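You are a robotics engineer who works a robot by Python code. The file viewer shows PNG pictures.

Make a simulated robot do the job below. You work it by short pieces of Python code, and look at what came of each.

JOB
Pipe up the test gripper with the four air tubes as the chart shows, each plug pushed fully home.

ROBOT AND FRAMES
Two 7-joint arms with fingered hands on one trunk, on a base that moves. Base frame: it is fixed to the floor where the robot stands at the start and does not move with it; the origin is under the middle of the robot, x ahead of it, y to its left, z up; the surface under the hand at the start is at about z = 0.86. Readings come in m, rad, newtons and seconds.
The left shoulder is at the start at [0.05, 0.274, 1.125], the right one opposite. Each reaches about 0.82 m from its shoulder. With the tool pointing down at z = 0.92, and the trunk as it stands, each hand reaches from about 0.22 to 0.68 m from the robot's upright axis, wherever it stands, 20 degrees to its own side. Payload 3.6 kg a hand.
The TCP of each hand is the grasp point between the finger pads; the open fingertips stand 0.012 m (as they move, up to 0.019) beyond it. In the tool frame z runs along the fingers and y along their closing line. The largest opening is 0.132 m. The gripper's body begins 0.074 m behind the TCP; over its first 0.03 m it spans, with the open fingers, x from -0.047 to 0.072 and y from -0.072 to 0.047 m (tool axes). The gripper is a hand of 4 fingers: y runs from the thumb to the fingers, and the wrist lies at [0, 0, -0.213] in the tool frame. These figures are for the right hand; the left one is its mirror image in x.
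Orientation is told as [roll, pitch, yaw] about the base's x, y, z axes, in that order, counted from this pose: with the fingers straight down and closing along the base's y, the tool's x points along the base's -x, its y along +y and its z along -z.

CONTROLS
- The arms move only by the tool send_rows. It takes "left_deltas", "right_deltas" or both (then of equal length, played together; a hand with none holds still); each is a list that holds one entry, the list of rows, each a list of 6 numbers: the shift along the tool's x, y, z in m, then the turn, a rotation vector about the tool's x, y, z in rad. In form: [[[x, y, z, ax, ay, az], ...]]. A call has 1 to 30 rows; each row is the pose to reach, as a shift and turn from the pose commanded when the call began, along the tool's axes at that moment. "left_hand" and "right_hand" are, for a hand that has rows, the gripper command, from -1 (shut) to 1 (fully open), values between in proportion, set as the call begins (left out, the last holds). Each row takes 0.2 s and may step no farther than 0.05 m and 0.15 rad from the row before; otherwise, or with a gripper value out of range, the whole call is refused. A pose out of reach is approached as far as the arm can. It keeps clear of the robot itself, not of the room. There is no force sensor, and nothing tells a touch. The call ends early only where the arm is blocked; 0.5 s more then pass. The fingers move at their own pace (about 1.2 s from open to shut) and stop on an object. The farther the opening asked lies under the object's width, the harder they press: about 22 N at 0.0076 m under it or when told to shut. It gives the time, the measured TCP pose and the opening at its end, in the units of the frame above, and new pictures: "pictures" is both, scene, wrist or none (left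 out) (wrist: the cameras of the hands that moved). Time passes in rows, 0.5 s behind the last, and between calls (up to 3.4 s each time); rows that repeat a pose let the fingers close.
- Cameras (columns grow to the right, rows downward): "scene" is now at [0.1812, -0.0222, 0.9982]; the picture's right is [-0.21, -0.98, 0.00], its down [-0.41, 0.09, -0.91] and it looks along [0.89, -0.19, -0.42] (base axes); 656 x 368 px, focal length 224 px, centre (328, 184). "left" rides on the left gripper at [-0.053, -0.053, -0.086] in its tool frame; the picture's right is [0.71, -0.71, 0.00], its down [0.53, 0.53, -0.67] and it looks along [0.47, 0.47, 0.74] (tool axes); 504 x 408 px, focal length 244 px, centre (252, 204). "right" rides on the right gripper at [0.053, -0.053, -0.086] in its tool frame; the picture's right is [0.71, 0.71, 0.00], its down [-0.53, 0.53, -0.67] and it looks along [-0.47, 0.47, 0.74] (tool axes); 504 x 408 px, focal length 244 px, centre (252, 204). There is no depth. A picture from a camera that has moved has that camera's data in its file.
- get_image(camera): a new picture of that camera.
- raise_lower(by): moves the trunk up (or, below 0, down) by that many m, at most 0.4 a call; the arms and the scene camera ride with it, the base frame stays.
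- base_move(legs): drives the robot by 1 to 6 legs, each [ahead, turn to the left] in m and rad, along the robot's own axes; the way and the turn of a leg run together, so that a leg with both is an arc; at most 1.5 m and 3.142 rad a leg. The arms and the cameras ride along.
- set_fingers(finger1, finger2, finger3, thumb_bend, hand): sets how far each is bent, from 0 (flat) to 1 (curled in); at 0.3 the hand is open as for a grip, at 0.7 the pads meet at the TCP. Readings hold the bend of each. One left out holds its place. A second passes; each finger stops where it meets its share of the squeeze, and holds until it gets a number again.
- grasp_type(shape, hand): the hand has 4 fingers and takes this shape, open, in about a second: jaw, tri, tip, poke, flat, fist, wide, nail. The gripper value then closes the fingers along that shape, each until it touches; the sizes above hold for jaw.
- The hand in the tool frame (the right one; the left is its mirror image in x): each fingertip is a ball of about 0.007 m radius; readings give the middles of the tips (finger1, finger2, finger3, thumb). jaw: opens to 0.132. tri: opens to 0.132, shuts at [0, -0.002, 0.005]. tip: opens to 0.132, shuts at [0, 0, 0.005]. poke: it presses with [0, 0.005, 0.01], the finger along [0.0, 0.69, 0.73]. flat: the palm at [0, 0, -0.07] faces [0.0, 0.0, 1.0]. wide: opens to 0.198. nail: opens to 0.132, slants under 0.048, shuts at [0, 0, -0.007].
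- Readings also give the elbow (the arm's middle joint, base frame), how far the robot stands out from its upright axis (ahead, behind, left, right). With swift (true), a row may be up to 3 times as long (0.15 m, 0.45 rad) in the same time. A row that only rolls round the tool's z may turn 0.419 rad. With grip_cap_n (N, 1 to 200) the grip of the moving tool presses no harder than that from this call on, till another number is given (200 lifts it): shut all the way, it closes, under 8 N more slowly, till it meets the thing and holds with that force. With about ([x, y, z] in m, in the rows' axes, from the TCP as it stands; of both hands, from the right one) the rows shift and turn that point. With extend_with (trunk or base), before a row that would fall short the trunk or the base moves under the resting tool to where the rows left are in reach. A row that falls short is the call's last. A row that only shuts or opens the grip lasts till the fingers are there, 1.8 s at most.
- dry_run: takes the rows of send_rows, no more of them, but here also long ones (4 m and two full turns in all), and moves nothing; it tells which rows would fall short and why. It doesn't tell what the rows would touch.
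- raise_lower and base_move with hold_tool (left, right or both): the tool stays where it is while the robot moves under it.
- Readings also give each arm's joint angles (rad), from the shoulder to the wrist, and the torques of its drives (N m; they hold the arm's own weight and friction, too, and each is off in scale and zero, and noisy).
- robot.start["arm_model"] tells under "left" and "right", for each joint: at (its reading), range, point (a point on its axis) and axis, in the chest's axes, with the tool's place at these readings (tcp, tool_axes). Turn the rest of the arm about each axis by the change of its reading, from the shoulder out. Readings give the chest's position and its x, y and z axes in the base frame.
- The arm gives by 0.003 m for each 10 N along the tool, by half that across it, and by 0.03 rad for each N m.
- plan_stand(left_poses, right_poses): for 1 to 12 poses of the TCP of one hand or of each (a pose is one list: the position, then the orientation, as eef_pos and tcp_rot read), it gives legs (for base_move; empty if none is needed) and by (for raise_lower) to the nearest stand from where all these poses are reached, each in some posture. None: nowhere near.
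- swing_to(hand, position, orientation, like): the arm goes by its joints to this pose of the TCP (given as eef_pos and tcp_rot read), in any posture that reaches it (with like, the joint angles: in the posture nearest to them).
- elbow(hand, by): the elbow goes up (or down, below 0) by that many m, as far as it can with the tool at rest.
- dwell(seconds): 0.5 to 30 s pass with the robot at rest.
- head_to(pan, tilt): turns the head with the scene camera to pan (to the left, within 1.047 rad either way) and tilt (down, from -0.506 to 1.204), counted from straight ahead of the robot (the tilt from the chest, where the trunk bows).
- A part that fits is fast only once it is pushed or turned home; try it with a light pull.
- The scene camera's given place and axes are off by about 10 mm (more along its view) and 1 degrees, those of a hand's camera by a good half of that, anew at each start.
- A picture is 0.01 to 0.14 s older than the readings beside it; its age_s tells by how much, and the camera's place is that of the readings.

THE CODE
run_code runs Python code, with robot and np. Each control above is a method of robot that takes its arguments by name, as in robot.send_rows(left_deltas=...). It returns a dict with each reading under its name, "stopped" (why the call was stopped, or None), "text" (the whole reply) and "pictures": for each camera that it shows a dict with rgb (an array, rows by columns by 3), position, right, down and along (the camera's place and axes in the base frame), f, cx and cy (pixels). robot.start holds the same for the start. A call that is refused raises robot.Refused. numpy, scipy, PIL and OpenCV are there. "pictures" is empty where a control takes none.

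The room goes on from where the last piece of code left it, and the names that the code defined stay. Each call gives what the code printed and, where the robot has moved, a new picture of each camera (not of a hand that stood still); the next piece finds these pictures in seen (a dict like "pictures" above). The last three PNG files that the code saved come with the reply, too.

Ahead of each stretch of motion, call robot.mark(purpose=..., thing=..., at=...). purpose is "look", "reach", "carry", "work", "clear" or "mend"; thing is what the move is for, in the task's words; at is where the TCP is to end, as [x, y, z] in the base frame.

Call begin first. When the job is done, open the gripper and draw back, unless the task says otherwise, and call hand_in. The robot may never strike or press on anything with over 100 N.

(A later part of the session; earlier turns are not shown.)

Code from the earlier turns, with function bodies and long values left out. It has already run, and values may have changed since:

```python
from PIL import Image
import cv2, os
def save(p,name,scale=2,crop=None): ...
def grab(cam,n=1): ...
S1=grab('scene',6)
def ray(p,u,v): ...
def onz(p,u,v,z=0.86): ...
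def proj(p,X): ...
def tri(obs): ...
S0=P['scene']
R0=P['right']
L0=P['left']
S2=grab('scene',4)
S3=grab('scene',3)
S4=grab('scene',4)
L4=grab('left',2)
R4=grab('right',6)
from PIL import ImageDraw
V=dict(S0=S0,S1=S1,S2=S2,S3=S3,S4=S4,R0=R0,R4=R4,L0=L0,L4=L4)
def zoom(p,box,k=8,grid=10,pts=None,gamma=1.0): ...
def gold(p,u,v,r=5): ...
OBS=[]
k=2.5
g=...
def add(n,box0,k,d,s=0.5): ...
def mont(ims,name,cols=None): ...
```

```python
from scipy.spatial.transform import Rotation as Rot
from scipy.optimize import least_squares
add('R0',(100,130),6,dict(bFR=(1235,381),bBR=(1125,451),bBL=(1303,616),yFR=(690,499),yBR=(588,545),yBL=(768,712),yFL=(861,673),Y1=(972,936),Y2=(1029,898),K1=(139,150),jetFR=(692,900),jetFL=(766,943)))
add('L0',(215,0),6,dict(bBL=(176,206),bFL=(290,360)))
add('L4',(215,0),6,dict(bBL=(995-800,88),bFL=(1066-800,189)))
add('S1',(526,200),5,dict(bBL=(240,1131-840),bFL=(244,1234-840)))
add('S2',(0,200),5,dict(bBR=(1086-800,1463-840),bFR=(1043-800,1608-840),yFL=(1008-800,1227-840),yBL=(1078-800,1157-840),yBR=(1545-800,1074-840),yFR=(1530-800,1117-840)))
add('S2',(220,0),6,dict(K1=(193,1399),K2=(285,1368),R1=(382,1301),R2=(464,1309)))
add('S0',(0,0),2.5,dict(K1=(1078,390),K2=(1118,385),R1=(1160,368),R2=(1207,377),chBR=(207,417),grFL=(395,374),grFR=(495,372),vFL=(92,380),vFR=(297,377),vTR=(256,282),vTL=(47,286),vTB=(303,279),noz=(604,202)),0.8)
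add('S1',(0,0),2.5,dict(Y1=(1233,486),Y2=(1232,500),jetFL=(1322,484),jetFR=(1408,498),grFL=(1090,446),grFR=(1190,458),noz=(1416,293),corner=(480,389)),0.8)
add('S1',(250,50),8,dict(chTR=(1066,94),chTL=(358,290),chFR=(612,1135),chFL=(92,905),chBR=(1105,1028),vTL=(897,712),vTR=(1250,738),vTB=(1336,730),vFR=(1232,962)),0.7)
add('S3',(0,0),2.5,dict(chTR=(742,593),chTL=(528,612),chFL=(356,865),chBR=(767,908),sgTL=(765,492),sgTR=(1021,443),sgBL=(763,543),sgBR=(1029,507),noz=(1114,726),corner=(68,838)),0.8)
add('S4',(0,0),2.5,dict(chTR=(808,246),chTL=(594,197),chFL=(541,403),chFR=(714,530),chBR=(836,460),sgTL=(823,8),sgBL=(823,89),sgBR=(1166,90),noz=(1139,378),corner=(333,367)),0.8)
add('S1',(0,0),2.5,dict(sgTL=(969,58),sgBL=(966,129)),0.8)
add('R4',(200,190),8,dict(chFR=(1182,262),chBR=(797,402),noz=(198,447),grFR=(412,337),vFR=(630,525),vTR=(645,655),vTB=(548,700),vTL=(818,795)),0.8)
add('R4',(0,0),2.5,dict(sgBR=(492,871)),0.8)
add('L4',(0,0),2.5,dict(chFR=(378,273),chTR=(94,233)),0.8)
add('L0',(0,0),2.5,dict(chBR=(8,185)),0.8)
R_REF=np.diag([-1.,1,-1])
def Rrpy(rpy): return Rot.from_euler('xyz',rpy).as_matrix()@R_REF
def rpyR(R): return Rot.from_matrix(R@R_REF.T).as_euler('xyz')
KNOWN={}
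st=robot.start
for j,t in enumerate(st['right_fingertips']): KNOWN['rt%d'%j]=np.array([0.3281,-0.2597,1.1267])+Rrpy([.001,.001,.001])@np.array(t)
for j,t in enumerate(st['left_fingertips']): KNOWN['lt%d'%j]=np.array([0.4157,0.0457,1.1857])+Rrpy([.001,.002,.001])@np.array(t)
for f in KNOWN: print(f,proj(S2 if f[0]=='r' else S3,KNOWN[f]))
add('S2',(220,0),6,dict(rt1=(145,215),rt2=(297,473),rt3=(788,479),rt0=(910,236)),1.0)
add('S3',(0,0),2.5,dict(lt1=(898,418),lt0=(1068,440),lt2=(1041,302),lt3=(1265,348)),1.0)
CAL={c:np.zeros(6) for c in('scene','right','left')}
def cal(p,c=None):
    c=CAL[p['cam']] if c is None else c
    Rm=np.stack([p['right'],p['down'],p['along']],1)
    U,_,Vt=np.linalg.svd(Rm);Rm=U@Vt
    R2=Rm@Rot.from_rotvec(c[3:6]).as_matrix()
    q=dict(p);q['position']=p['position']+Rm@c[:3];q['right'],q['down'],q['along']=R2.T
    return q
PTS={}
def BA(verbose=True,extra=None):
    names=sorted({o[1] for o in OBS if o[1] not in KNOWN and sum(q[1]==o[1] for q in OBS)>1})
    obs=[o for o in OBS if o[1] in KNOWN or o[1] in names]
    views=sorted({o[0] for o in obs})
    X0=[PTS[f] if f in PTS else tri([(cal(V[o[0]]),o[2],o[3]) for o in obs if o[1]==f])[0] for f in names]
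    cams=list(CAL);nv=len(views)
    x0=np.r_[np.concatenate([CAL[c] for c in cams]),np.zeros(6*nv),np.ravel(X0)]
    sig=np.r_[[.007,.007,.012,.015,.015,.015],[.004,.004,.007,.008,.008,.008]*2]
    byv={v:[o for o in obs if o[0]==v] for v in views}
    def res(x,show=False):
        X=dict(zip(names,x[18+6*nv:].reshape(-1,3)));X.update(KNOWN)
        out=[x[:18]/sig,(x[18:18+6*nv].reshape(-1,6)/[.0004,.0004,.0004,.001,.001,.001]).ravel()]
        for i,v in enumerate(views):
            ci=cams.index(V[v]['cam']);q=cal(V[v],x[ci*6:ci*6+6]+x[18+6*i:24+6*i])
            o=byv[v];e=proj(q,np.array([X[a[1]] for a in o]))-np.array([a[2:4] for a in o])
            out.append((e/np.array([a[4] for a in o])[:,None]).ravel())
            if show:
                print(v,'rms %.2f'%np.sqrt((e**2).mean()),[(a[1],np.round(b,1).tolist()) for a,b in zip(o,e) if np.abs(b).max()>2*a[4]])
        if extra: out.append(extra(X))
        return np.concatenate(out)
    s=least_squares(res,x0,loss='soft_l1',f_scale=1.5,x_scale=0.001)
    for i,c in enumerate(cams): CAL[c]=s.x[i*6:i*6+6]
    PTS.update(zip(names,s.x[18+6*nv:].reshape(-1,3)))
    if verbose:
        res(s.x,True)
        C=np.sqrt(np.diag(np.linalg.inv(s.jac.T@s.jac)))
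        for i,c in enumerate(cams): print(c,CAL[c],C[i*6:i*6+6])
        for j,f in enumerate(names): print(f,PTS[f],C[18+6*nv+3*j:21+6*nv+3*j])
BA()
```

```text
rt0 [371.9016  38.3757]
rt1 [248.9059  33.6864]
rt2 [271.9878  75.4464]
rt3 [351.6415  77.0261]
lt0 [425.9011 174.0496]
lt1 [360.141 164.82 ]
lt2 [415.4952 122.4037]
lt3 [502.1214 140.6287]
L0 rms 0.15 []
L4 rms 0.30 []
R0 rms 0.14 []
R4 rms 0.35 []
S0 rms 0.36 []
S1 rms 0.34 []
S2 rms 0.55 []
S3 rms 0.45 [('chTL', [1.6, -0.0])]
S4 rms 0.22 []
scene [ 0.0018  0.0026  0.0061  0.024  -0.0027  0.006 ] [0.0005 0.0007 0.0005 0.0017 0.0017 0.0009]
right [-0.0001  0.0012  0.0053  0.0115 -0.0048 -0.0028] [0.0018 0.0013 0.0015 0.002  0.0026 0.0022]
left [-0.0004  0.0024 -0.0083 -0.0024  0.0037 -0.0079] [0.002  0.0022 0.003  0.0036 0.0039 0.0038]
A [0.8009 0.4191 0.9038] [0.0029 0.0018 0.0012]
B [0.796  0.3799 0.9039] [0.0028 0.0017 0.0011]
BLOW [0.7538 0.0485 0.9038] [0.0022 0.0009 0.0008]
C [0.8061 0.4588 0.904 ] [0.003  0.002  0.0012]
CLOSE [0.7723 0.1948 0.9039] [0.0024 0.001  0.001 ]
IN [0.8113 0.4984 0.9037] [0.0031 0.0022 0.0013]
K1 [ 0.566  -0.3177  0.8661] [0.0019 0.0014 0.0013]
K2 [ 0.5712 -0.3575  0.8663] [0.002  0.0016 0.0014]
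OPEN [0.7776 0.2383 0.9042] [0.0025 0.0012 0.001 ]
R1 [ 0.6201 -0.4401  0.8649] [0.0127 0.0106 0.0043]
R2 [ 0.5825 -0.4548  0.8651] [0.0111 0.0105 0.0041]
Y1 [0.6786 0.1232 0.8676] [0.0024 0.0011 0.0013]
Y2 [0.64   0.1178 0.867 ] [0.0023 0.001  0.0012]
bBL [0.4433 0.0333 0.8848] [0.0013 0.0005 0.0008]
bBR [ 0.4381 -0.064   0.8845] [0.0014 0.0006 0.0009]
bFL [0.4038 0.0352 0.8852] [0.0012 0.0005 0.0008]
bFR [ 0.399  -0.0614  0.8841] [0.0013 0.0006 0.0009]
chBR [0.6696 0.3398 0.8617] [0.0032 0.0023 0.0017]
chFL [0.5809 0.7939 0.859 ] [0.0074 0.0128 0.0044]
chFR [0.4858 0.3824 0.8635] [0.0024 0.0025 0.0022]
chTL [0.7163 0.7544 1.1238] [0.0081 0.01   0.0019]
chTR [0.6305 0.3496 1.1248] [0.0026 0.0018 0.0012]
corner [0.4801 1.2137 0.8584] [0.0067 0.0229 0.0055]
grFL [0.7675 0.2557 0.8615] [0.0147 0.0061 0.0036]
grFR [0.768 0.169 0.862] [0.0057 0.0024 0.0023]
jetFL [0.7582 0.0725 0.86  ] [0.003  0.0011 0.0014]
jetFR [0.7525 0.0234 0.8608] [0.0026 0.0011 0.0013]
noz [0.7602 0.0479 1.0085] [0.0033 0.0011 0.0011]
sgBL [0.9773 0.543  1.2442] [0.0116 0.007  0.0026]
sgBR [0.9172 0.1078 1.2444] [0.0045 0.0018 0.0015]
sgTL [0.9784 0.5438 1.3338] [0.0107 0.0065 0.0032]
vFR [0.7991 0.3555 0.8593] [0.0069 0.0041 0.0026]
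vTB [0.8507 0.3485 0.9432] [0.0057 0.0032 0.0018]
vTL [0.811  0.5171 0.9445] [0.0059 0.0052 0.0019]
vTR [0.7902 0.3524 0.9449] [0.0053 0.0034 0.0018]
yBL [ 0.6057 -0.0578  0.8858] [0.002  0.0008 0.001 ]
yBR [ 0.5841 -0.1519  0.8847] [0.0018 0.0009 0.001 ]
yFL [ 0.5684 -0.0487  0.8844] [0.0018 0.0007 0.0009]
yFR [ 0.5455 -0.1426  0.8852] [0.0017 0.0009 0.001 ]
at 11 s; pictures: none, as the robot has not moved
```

```python
TH=-0.127
U=np.array([np.cos(TH),np.sin(TH),0]);Vv=np.array([-np.sin(TH),np.cos(TH),0]);Z=np.array([0,0,1.])
TB=np.stack([U,Vv,Z],1)
def uv(X): return np.asarray(X)@TB
def xy(Q): return np.asarray(Q)@TB.T
for f in ['BLOW','CLOSE','OPEN','B','A','C','IN','chFR','chFL','chTR','chTL','chBR','corner','sgBR','sgBL','K1','K2','R1','R2','Y1','Y2','vTB','noz']: print(f,uv(PTS[f]))
mont([zoom(R0,(240,0,504,180),3,20,gamma=.7),zoom(R4,(240,0,504,180),3,20,gamma=.7),zoom(L0,(240,0,504,220),3,20,gamma=.7),zoom(L4,(240,0,504,220),3,20,gamma=.7)],'a.png',2)
mont([zoom(S0,(260,270,656,368),4,20,gamma=.5),zoom(S1,(160,220,556,368),4,20,gamma=.6),zoom(S4,(160,200,556,368),4,20,gamma=.6)],'b.png',1)
```

```text
BLOW [0.7416 0.1436 0.9038]
CLOSE [0.7414 0.2911 0.9039]
OPEN [0.7412 0.3348 0.9042]
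B [0.7415 0.4777 0.9039]
A [0.7414 0.5172 0.9038]
C [0.7415 0.5572 0.904 ]
IN [0.7417 0.5971 0.9037]
chFR [0.4334 0.4409 0.8635]
chFL [0.4756 0.8611 0.859 ]
chTR [0.5811 0.4267 1.1248]
chTL [0.615  0.8391 1.1238]
chBR [0.6212 0.4219 0.8617]
corner [0.3225 1.2647 0.8584]
sgBR [0.8962 0.2231 1.2444]
sgBL [0.9006 0.6624 1.2442]
K1 [ 0.6017 -0.2435  0.8661]
K2 [ 0.6118 -0.2823  0.8663]
R1 [ 0.6708 -0.358   0.8649]
R2 [ 0.6354 -0.3773  0.8651]
Y1 [0.6576 0.2082 0.8676]
Y2 [0.6199 0.1979 0.867 ]
vTB [0.7997 0.4534 0.9432]
noz [0.748  0.1438 1.0085]
at 11 s; pictures: a.png
```

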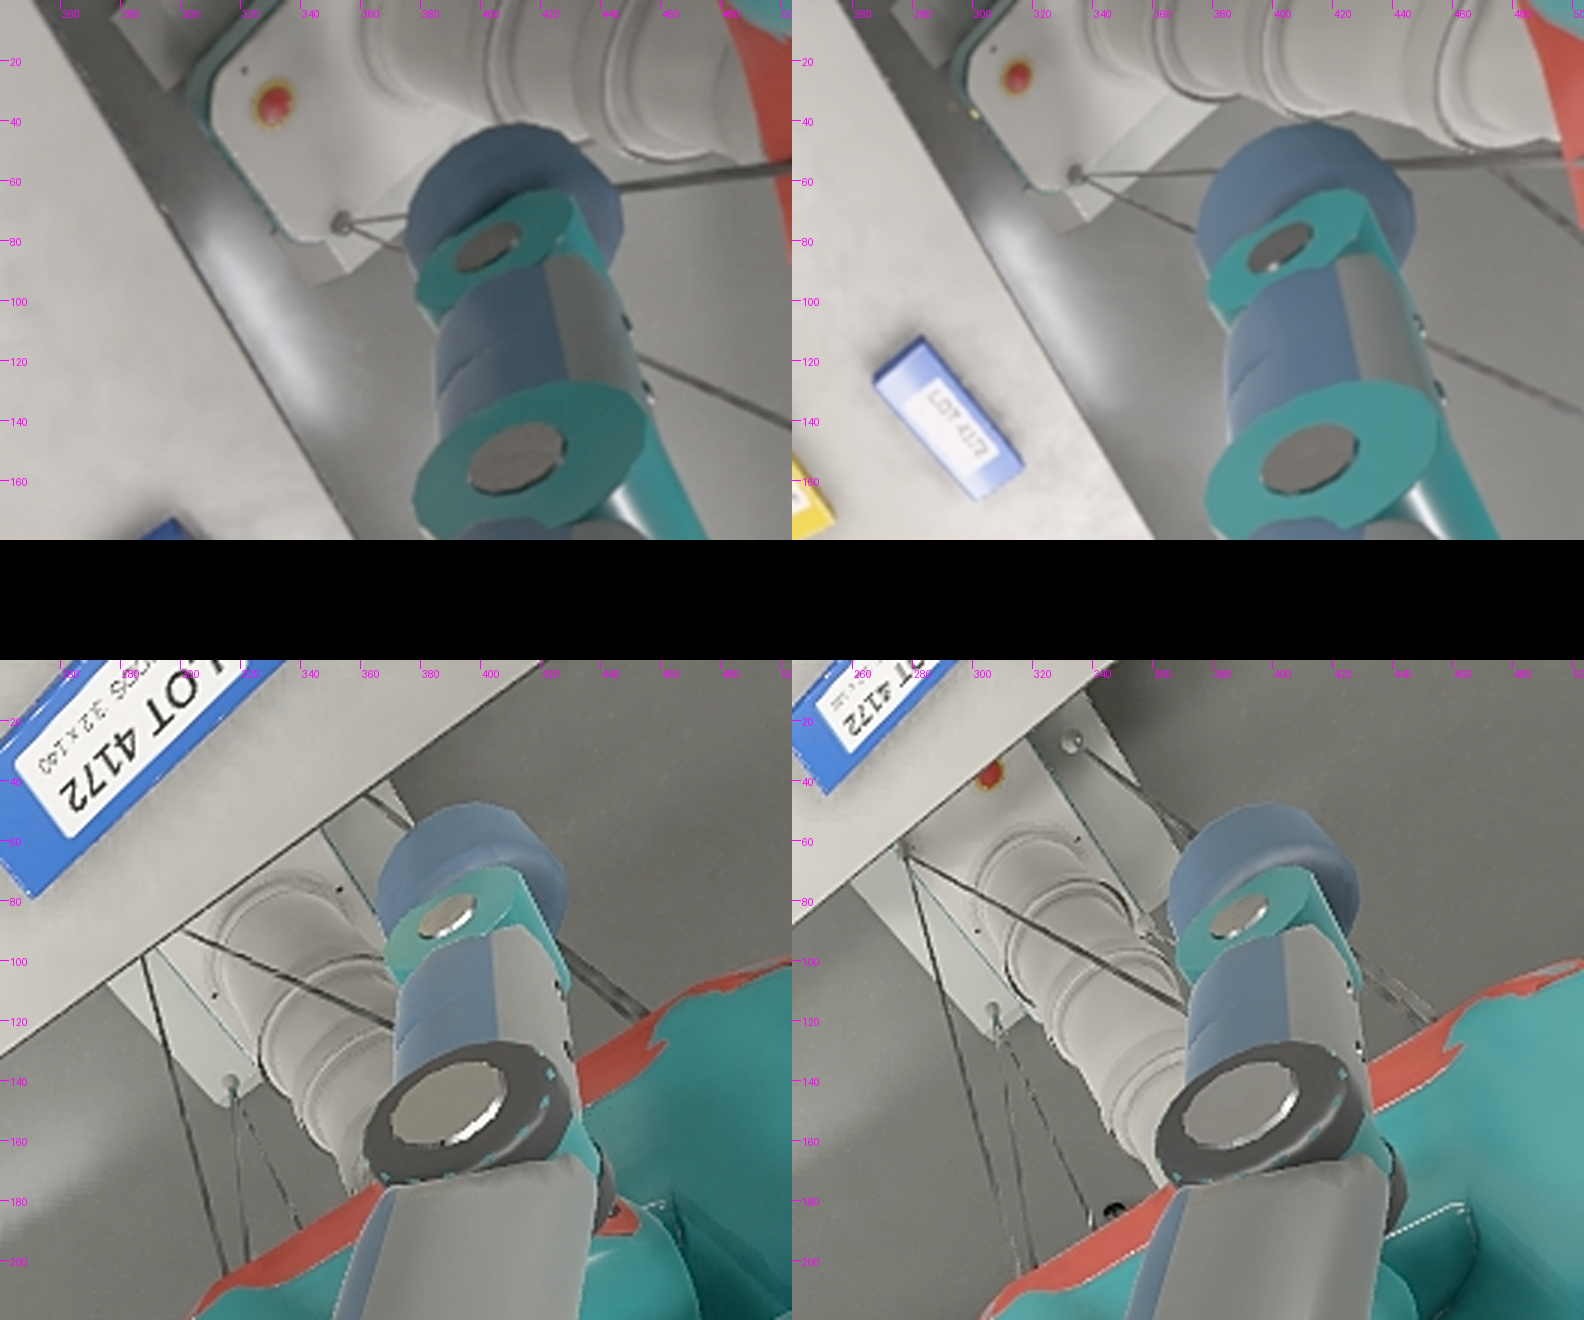

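View /workdir/runs/start0/b.png

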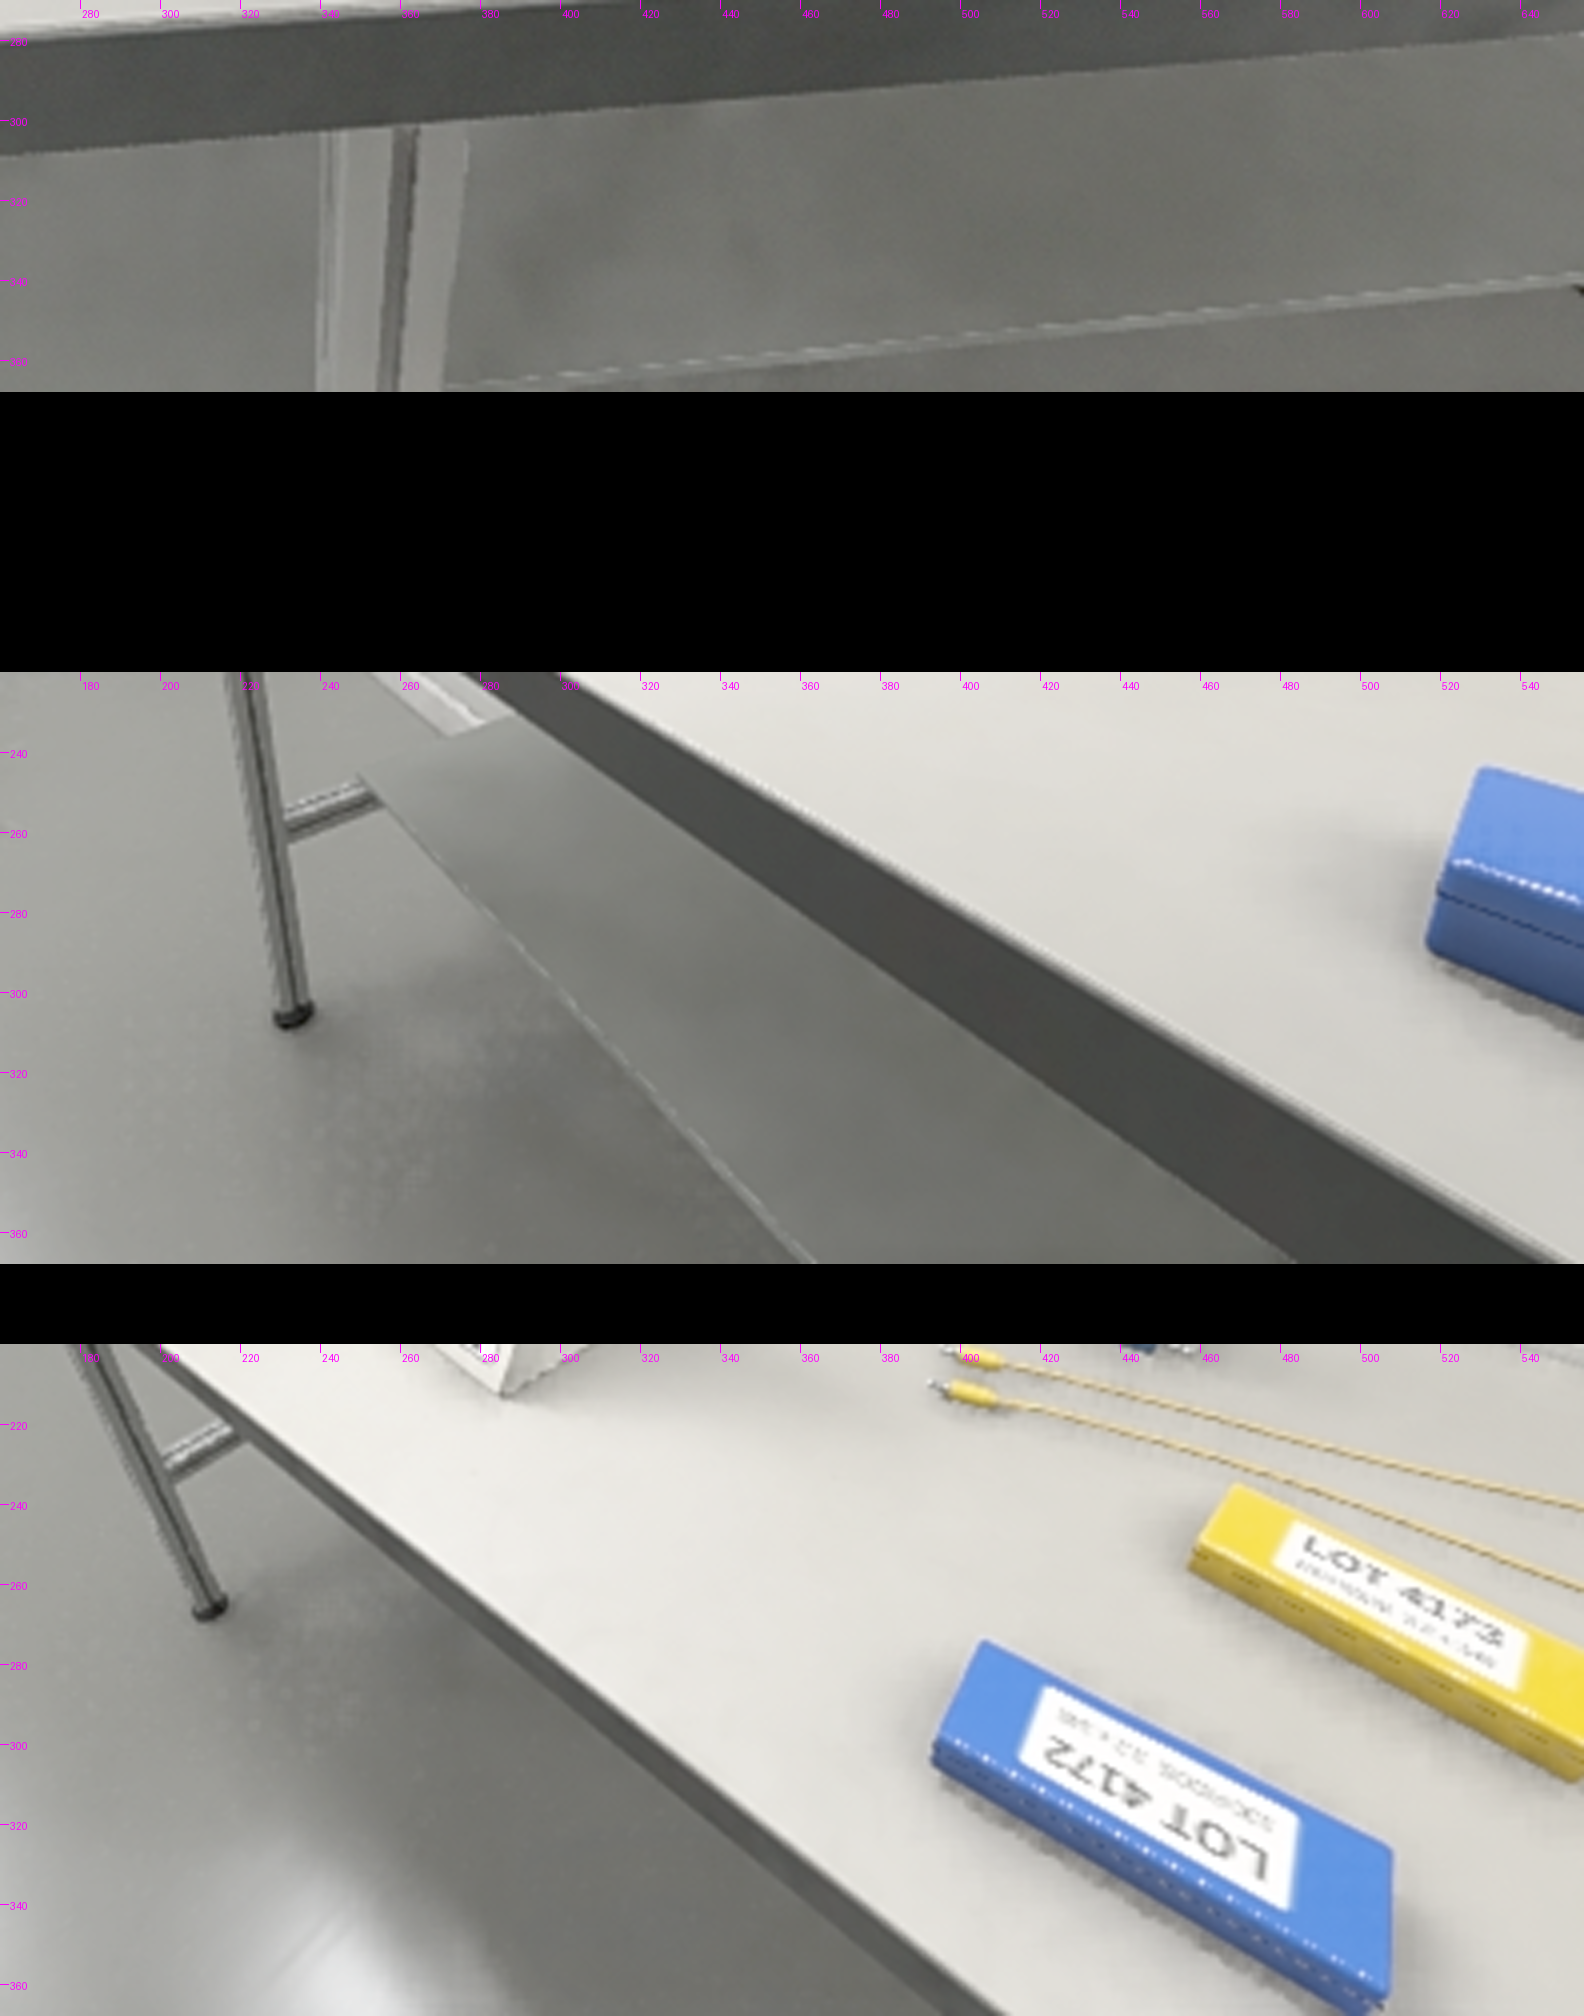

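```python
C={n:cal(V[n]) for n in V}
def T(*a): 
    X,e=tri([(C[n],u,v) for n,u,v in a]); return X,uv(X),np.abs(e).max()
print('estop',T(('R0',240+274/3,105/3),('R4',240+(1017-792)/3,77/3),('L4',240+(989-792)/3,(774-660)/3)))
print('ball FL',T(('R0',240+341/3,221/3),('R4',240+(1075-792)/3,175/3),('L4',240+(903-792)/3,(848-660)/3)))
print('ball BL',T(('L0',240+231/3,(1082-660)/3),('L4',240+(992-792)/3,(1010-660)/3)))
print('corner wheel cover FL',T(('R0',240+348/3,274/3),('R4',240+(1089-792)/3,222/3)))
print('base front',T(('R0',240+273/3,232/3),('R4',240+(1026-792)/3,188/3)))
print('foot',T(('S1',583/2.5,767/2.5),('S4',531/2.5,665/2.5)))
print('foot R', uv(onz(C['S2'],1222/2.5,900/2.5,0.0)))
print('corner R', uv(onz(C['S2'],1317/2.5,480/2.5,0.86)))
for z in (0.2,0.25,0.3,0.35,0.4):
    print(z,uv(onz(C['S1'],630/2.5,620/2.5,z)),uv(onz(C['S1'],905/2.5,918/2.5,z)),uv(onz(C['S2'],1165/2.5,712/2.5,z)),uv(onz(C['S2'],965/2.5,918/2.5,z)),uv(onz(C['S0'],1130/2.5,918/2.5,z)),uv(onz(C['S0'],1640/2.5,845/2.5,z)))
for uu in (0.35,0.37,0.4,0.85):
  for px in (850,910,940):
    o,d=ray(C['S0'],px/2.5,800/2.5);o=uv(o);d=uv(d);print(o+d*(uu-o[0])/d[0],end=' ')
  print()
for n,(a,b) in (('S0',(0,738)),('S0',(1640,625)),('S4',(1030,918)),('S1',(1385,918)),('S2',(620,918))): print(uv(onz(C[n],a/2.5,b/2.5)))
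```

```text
estop (array([ 0.1762, -0.0528,  0.244 ]), array([ 0.1814, -0.03  ,  0.244 ]), np.float64(0.4))
ball FL (array([0.1852, 0.1064, 0.2335]), array([0.1703, 0.129 , 0.2335]), np.float64(0.8))
ball BL (array([-0.1252,  0.1578,  0.2407]), array([-0.1442,  0.1407,  0.2407]), np.float64(0.4))
corner wheel cover FL (array([0.1988, 0.2212, 0.1235]), array([0.1692, 0.2446, 0.1235]), np.float64(0.3))
base front (array([0.2428, 0.1152, 0.0858]), array([0.2263, 0.145 , 0.0858]), np.float64(0.2))
foot (array([ 0.5582,  1.2124, -0.0401]), array([ 0.4002,  1.2733, -0.0401]), np.float64(0.0))
foot R [ 0.3871 -1.3338  0.    ]
corner R [ 0.3159 -1.3654  0.86  ]
0.2 [0.5966 1.4217 0.2   ] [0.5938 0.4563 0.2   ] [ 0.5882 -1.6093  0.2   ] [ 0.6006 -0.7496  0.2   ] [ 0.5657 -0.4113  0.2   ] [ 0.5877 -1.1548  0.2   ]
0.25 [0.5689 1.3396 0.25  ] [0.5664 0.434  0.25  ] [ 0.5623 -1.5157  0.25  ] [ 0.574  -0.7082  0.25  ] [ 0.5418 -0.3855  0.25  ] [ 0.5625 -1.0821  0.25  ]
0.3 [0.5413 1.2574 0.3   ] [0.5389 0.4116 0.3   ] [ 0.5364 -1.4222  0.3   ] [ 0.5473 -0.6668  0.3   ] [ 0.5179 -0.3596  0.3   ] [ 0.5372 -1.0094  0.3   ]
0.35 [0.5137 1.1753 0.35  ] [0.5115 0.3893 0.35  ] [ 0.5105 -1.3287  0.35  ] [ 0.5206 -0.6254  0.35  ] [ 0.4941 -0.3338  0.35  ] [ 0.5119 -0.9367  0.35  ]
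0.4 [0.4861 1.0932 0.4   ] [0.484  0.3669 0.4   ] [ 0.4846 -1.2351  0.4   ] [ 0.4939 -0.584   0.4   ] [ 0.4702 -0.3079  0.4   ] [ 0.4867 -0.864   0.4   ]
[ 0.35   -0.0266  0.7626] [ 0.35   -0.0531  0.7593] [ 0.35   -0.0666  0.7576] 
[ 0.37   -0.0297  0.7343] [ 0.37   -0.0594  0.7306] [ 0.37   -0.0746  0.7287] 
[ 0.4    -0.0343  0.6919] [ 0.4    -0.069   0.6876] [ 0.4    -0.0867  0.6854] 
[ 0.85   -0.1042  0.0555] [ 0.85   -0.212   0.0421] [ 0.85   -0.267   0.0352] 
[0.3207 0.2209 0.86  ]
[ 0.3207 -0.3017  0.86  ]
[0.3223 0.0561 0.86  ]
[0.3219 0.0852 0.86  ]
[ 0.3205 -0.122   0.86  ]
at 11 s; pictures: none, as the robot has not moved
```

```python
Lp=np.array([0.4157,0.0457,1.1857]);LR=Rrpy([.001,.002,.001])
def onplane(p,u,v,X0,n):
    o,d=ray(p,u,v);return o+d*((X0-o)@n)/(d@n)
zoom(S3,(340,0,530,190),8).save('a.png')
for nm,(a,b) in dict(tip=(1265,348),dip=(1243,312),pip=(1196,263),mcp=(1115,222)).items():
    print(nm,(onplane(C['S3'],a/2.5,b/2.5,Lp,LR[:,0])-Lp)@LR)
for nm,(a,b) in dict(tip=(898,418),dip=(905,385),pip=(921,331),mcp=(965,265)).items():
    print(nm,(onplane(C['S3'],a/2.5,b/2.5,Lp,LR[:,0])-Lp)@LR)
print(uv(onz(C['R4'],200+957/8,190+828/8,0.867)))
for uu in (0.7414,):
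    print(uv(onplane(C['R4'],200+901/8,190+815/8,U*uu,U)))
    for nm,(a,b) in dict(regBR=(862,733),regTR=(885,880),knobtop=(880,990),gauge=(910,920)).items(): print(nm,uv(onplane(C['R4'],200+a/8,190+b/8,U*uu,U)))
```

```text
tip [-0.     -0.0748  0.0029]
dip [ 0.     -0.0713 -0.0142]
pip [ 0.     -0.0604 -0.0414]
mcp [-0.     -0.0346 -0.0728]
tip [-0.      0.0734  0.0042]
dip [-0.      0.0689 -0.0128]
pip [-0.      0.0589 -0.0411]
mcp [ 0.      0.0338 -0.0727]
[0.7475 0.8293 0.867 ]
[0.7414 0.7323 0.9032]
regBR [0.7414 0.6989 0.8661]
regTR [0.7414 0.6931 0.9589]
knobtop [0.7414 0.6618 1.031 ]
gauge [0.7414 0.7165 0.9724]
at 11 s; pictures: a.png
```

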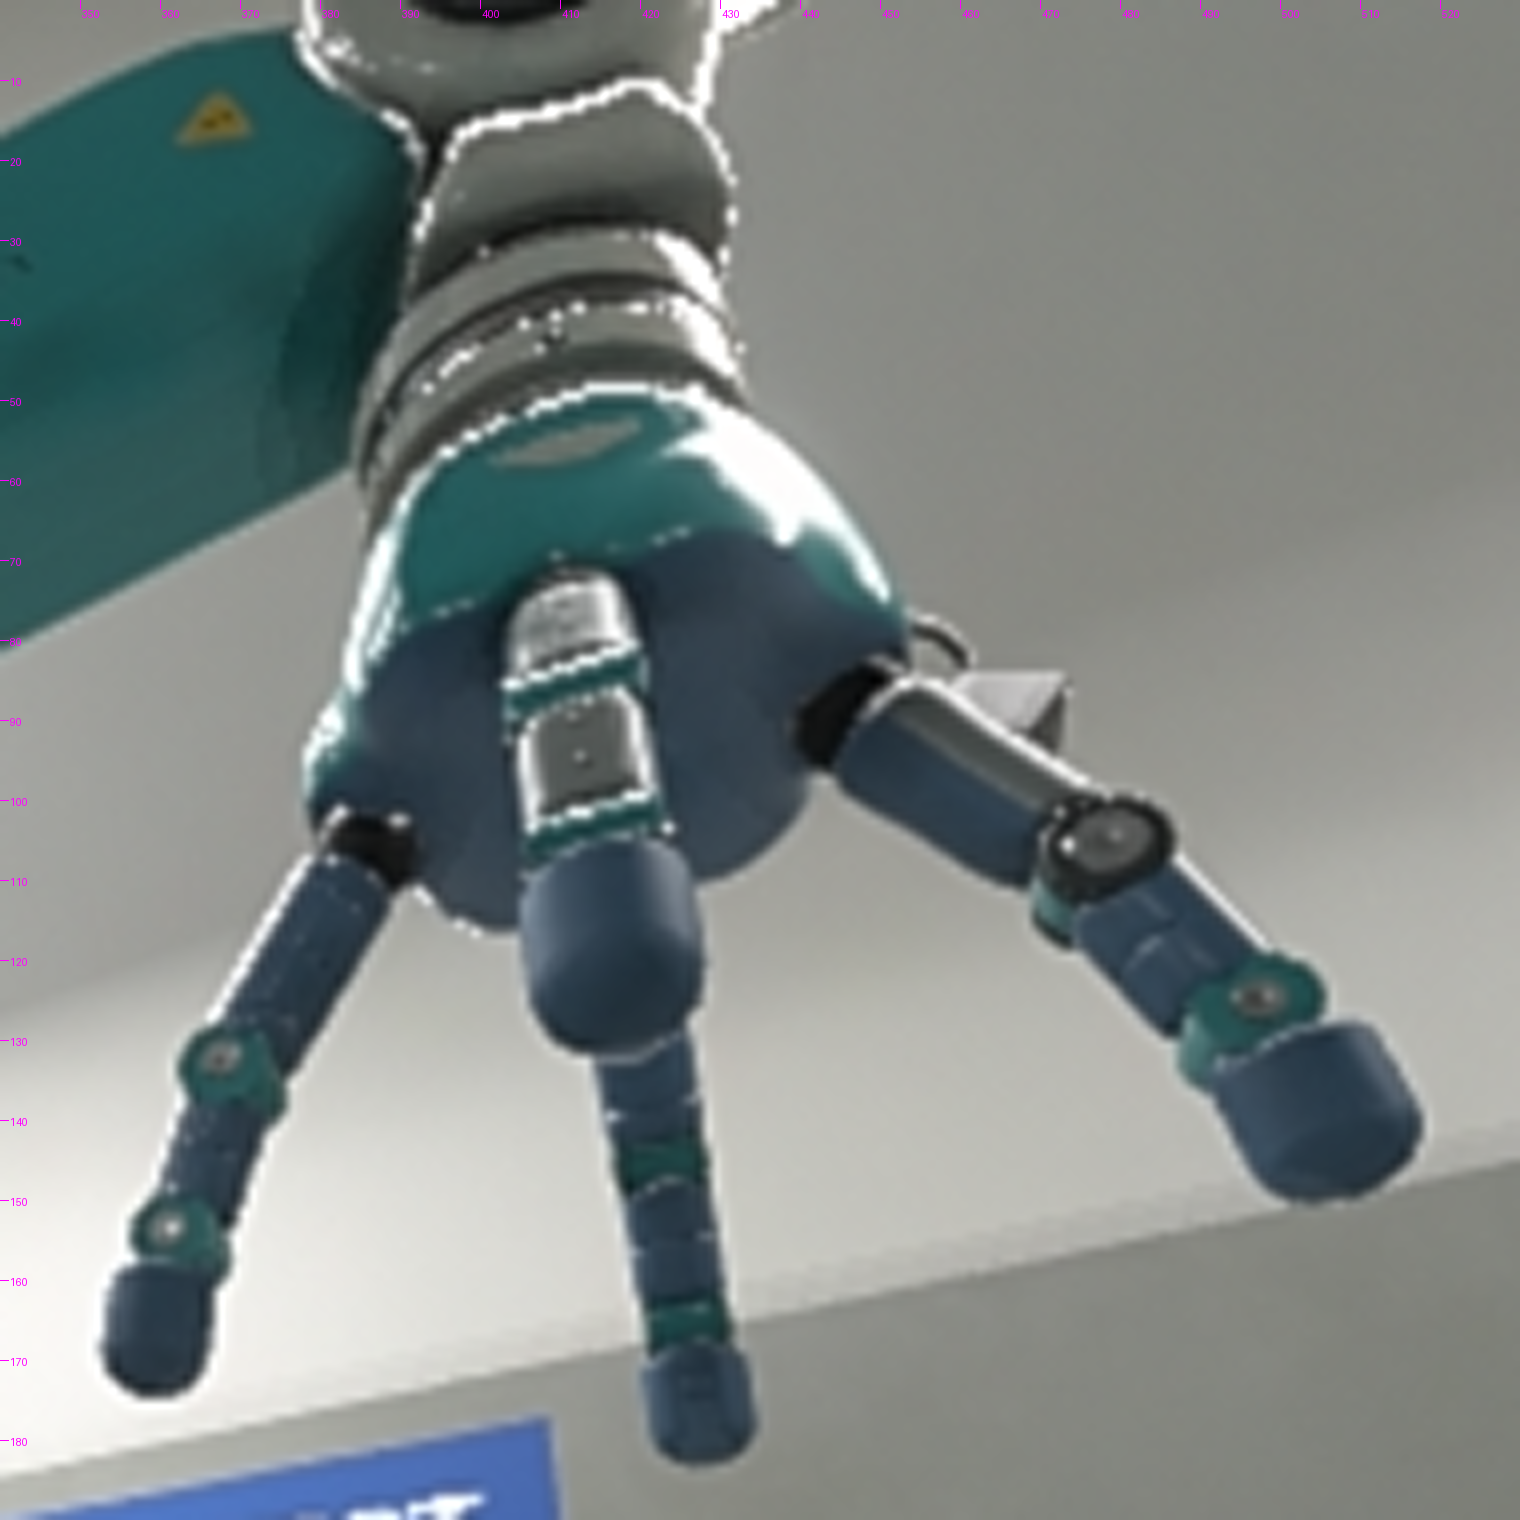

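```python
robot.mark(purpose="reach",thing="blue tube plug (preshape the hand)",at=[0.4167,0.046,1.4647])
r=robot.set_fingers(finger3=1.0,finger2=0.55,thumb_bend=0.55,hand='left')
print(r['left_bend'],r['left_fingertips'],r['left_finger_gap'],r['stopped'],r['clock'])
p=grab('left');save(p,'a.png',2)
```

```text
[0.3, 0.55, 0.76, 0.55] [[-0.0729, 0.0, 0.0047], [-0.0006, 0.0314, 0.0043], [0.0024, -0.0003, -0.0043], [-0.0003, -0.0323, 0.0053]] 0.0645 None 13.1
at 13 s; pictures: scene, left, a.png
```

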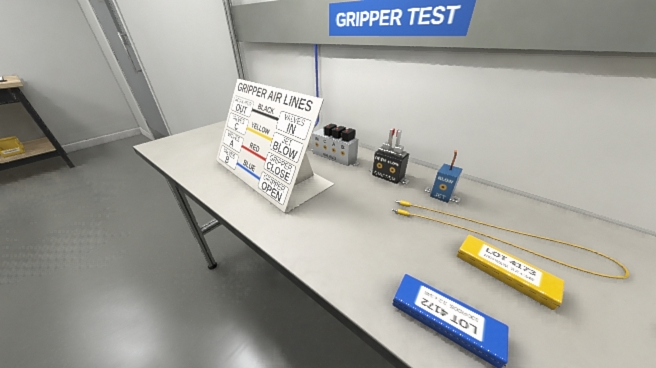

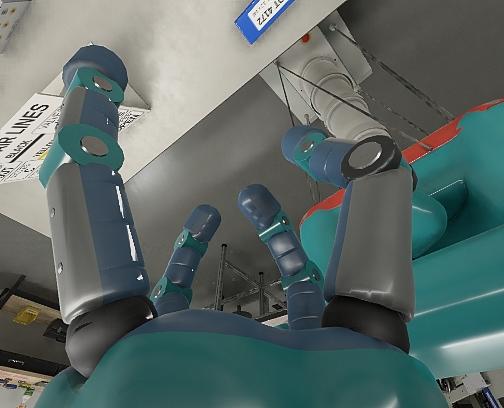

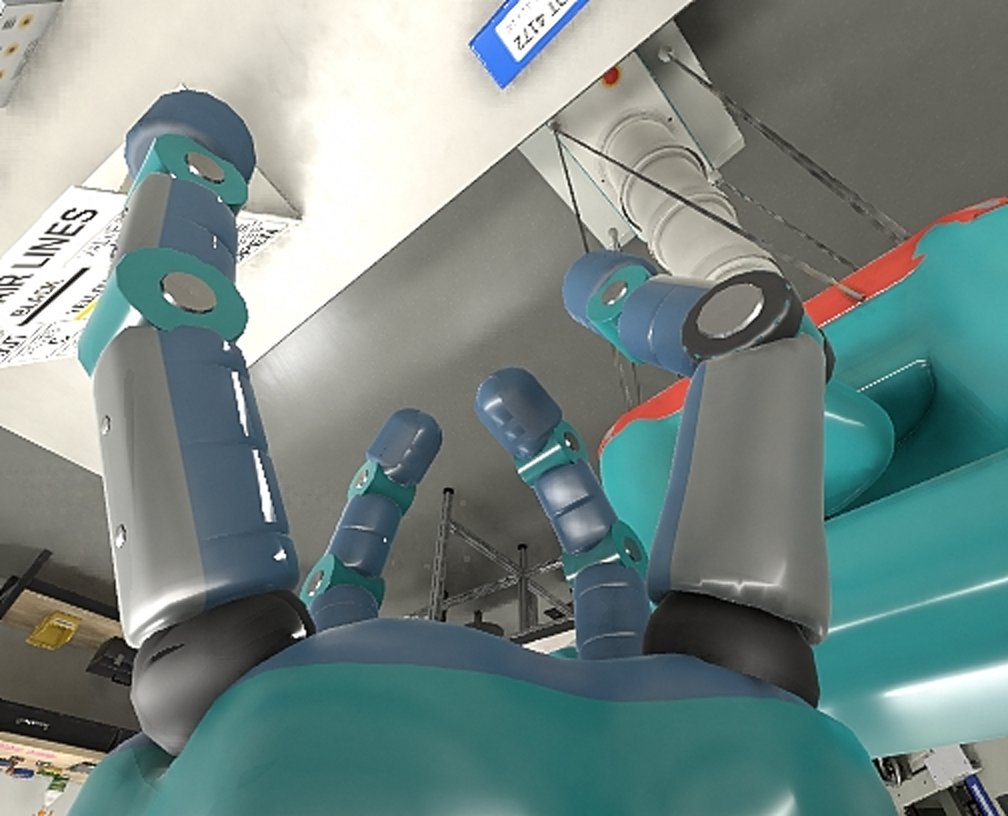

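```python
r=robot.get_image(camera='left');print(r['text']);print(r.keys())
```

```text
taken
dict_keys(['stopped', 'text', 'taken', 'pictures'])
at 13 s; pictures: none, as the robot has not moved
```

```python
r=robot.dwell(seconds=0.5)
print(r['left_bend'],r['left_fingertips'],r['left_finger_gap'],r['stopped'],r['clock'])
p=grab('left');save(p,'a.png',2)
```

```text
[0.3, 0.55, 0.87, 0.55] [[-0.0729, 0.0, 0.0047], [-0.0006, 0.0314, 0.0043], [-0.0131, 0.0001, -0.0168], [-0.0003, -0.0323, 0.0053]] 0.0645 None 13.6
at 14 s; pictures: scene, a.png
```

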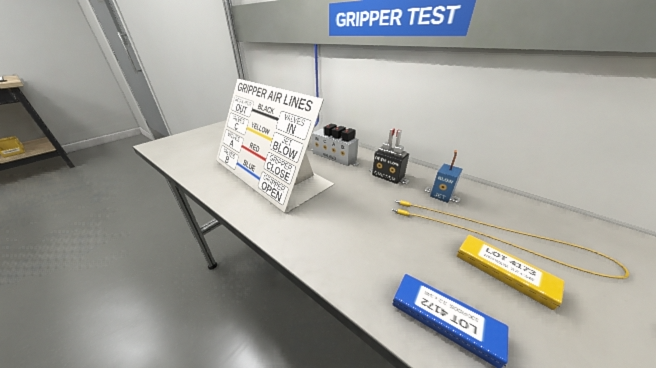

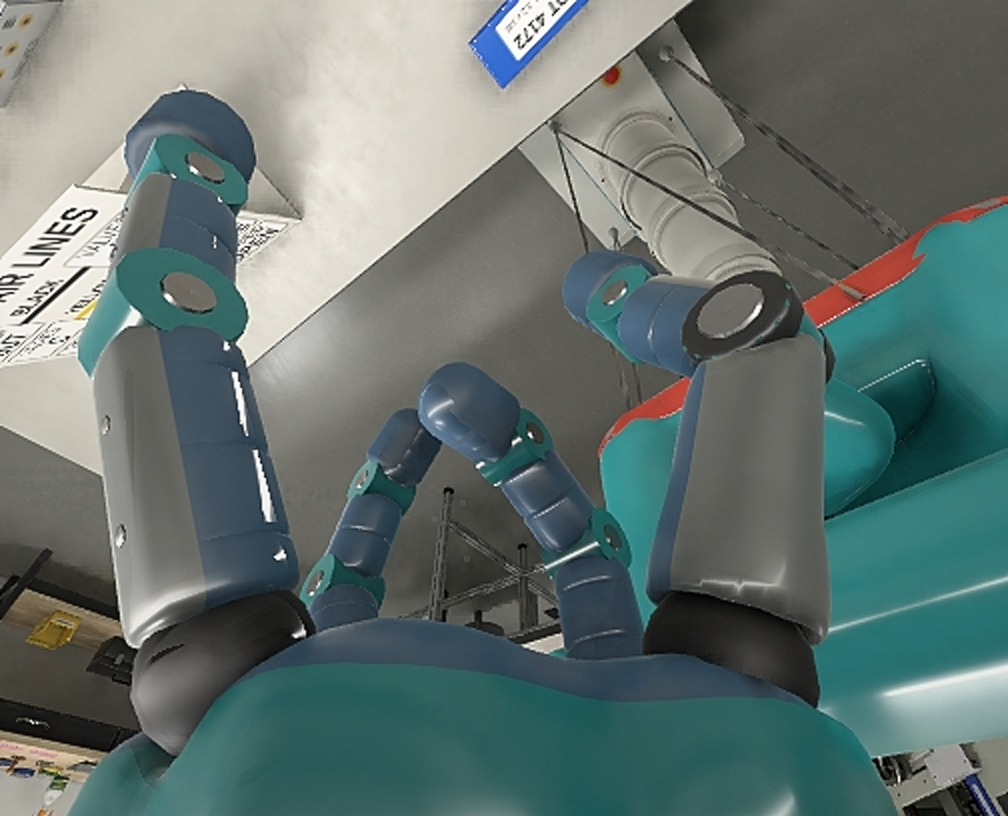

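```python
AM=robot.start['arm_model']
def fk(side,q):
    m=AM[side];Rr=np.eye(3);t=np.zeros(3);pts=[];axs=[]
    for i in range(7):
        p0=np.array(m['point'][i]);a=np.array(m['axis'][i]);a=a/np.linalg.norm(a)
        pts.append(Rr@p0+t);axs.append(Rr@a)
        Ri=Rot.from_rotvec(a*(q[i]-m['at'][i])).as_matrix()
        t=t+Rr@(p0-Ri@p0);Rr=Rr@Ri
    return Rr@np.array(m['tcp'])+t,Rr@np.array(m['tool_axes']).T,np.array(pts),np.array(axs)
def chest(r): return np.array(r['chest position']),np.array(r['chest axes']).T
def fkw(side,q,ch):
    p,Rm,pts,ax=fk(side,q);c,Rc=ch
    return c+Rc@p,Rc@Rm,c+pts@Rc.T
for s in('left','right'):
    p,Rm,pts=fkw(s,r[s+'_joint angles'],chest(r));print(p,r[s+'_eef_pos'],rpyR(Rm),pts[3],r[s+'_elbow']);print(pts)
print(fk('left',np.zeros(7)))
d=robot.dry_run(left_deltas=[[[0,0,0.1,0,0,0],[0,0.1,0.2,0,0,0.5]]]);print(d['text']);print(d.keys())
```

```text
[0.414  0.0464 1.4674] [0.4157, 0.0459, 1.4684] [ 0.0004  0.0013 -0.0004] [0.3154 0.2846 1.5488] [0.3144, 0.2804, 1.5531]
[[0.0198 0.2149 1.376 ]
 [0.0383 0.2747 1.4027]
 [0.1216 0.2859 1.444 ]
 [0.3154 0.2846 1.5488]
 [0.3639 0.2165 1.5974]
 [0.4143 0.0464 1.6803]
 [0.4142 0.0464 1.6253]]
[ 0.3274 -0.2594  1.407 ] [0.3283, -0.2591, 1.4055] [ 0.0012 -0.0002 -0.0007] [ 0.2417 -0.4995  1.4824] [0.2418, -0.4985, 1.4863]
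[[ 0.0198 -0.2142  1.376 ]
 [ 0.0399 -0.2764  1.3948]
 [ 0.0958 -0.3486  1.4158]
 [ 0.2417 -0.4995  1.4824]
 [ 0.2846 -0.4312  1.5356]
 [ 0.3274 -0.2596  1.6199]
 [ 0.3274 -0.2596  1.5648]]
(array([ 0.0194,  0.2826, -0.8114]), array([[-0.0001,  1.    ,  0.0007],
       [ 1.    ,  0.0001, -0.    ],
       [-0.    ,  0.0007, -1.    ]]), array([[ 0.0189,  0.2146,  0.0015],
       [ 0.0188,  0.2827,  0.0015],
       [ 0.0189,  0.2826, -0.0921],
       [ 0.0482,  0.2826, -0.3105],
       [ 0.0191,  0.2826, -0.4027],
       [ 0.0193,  0.2826, -0.5985],
       [ 0.0193,  0.2826, -0.6535]]), array([[ 0.0003, -0.9553, -0.2955],
       [ 1.    ,  0.0001,  0.0008],
       [-0.0008, -0.    ,  1.    ],
       [ 0.0001, -1.    , -0.    ],
       [-0.0009,  0.0001,  1.    ],
       [ 0.0001, -1.    ,  0.    ],
       [-0.0007,  0.    ,  1.    ]]))
every row is in reach
left fingertips at the last pose, as now bent (base frame): [[0.48, 0.111, 1.262], [0.431, 0.174, 1.262], [0.427, 0.14, 1.285], [0.4, 0.118, 1.262]]
dict_keys(['stopped', 'text', 'every row is in reach', 'left fingertips at the last pose, as now bent (base frame)', 'pictures'])
at 14 s; pictures: scene
```

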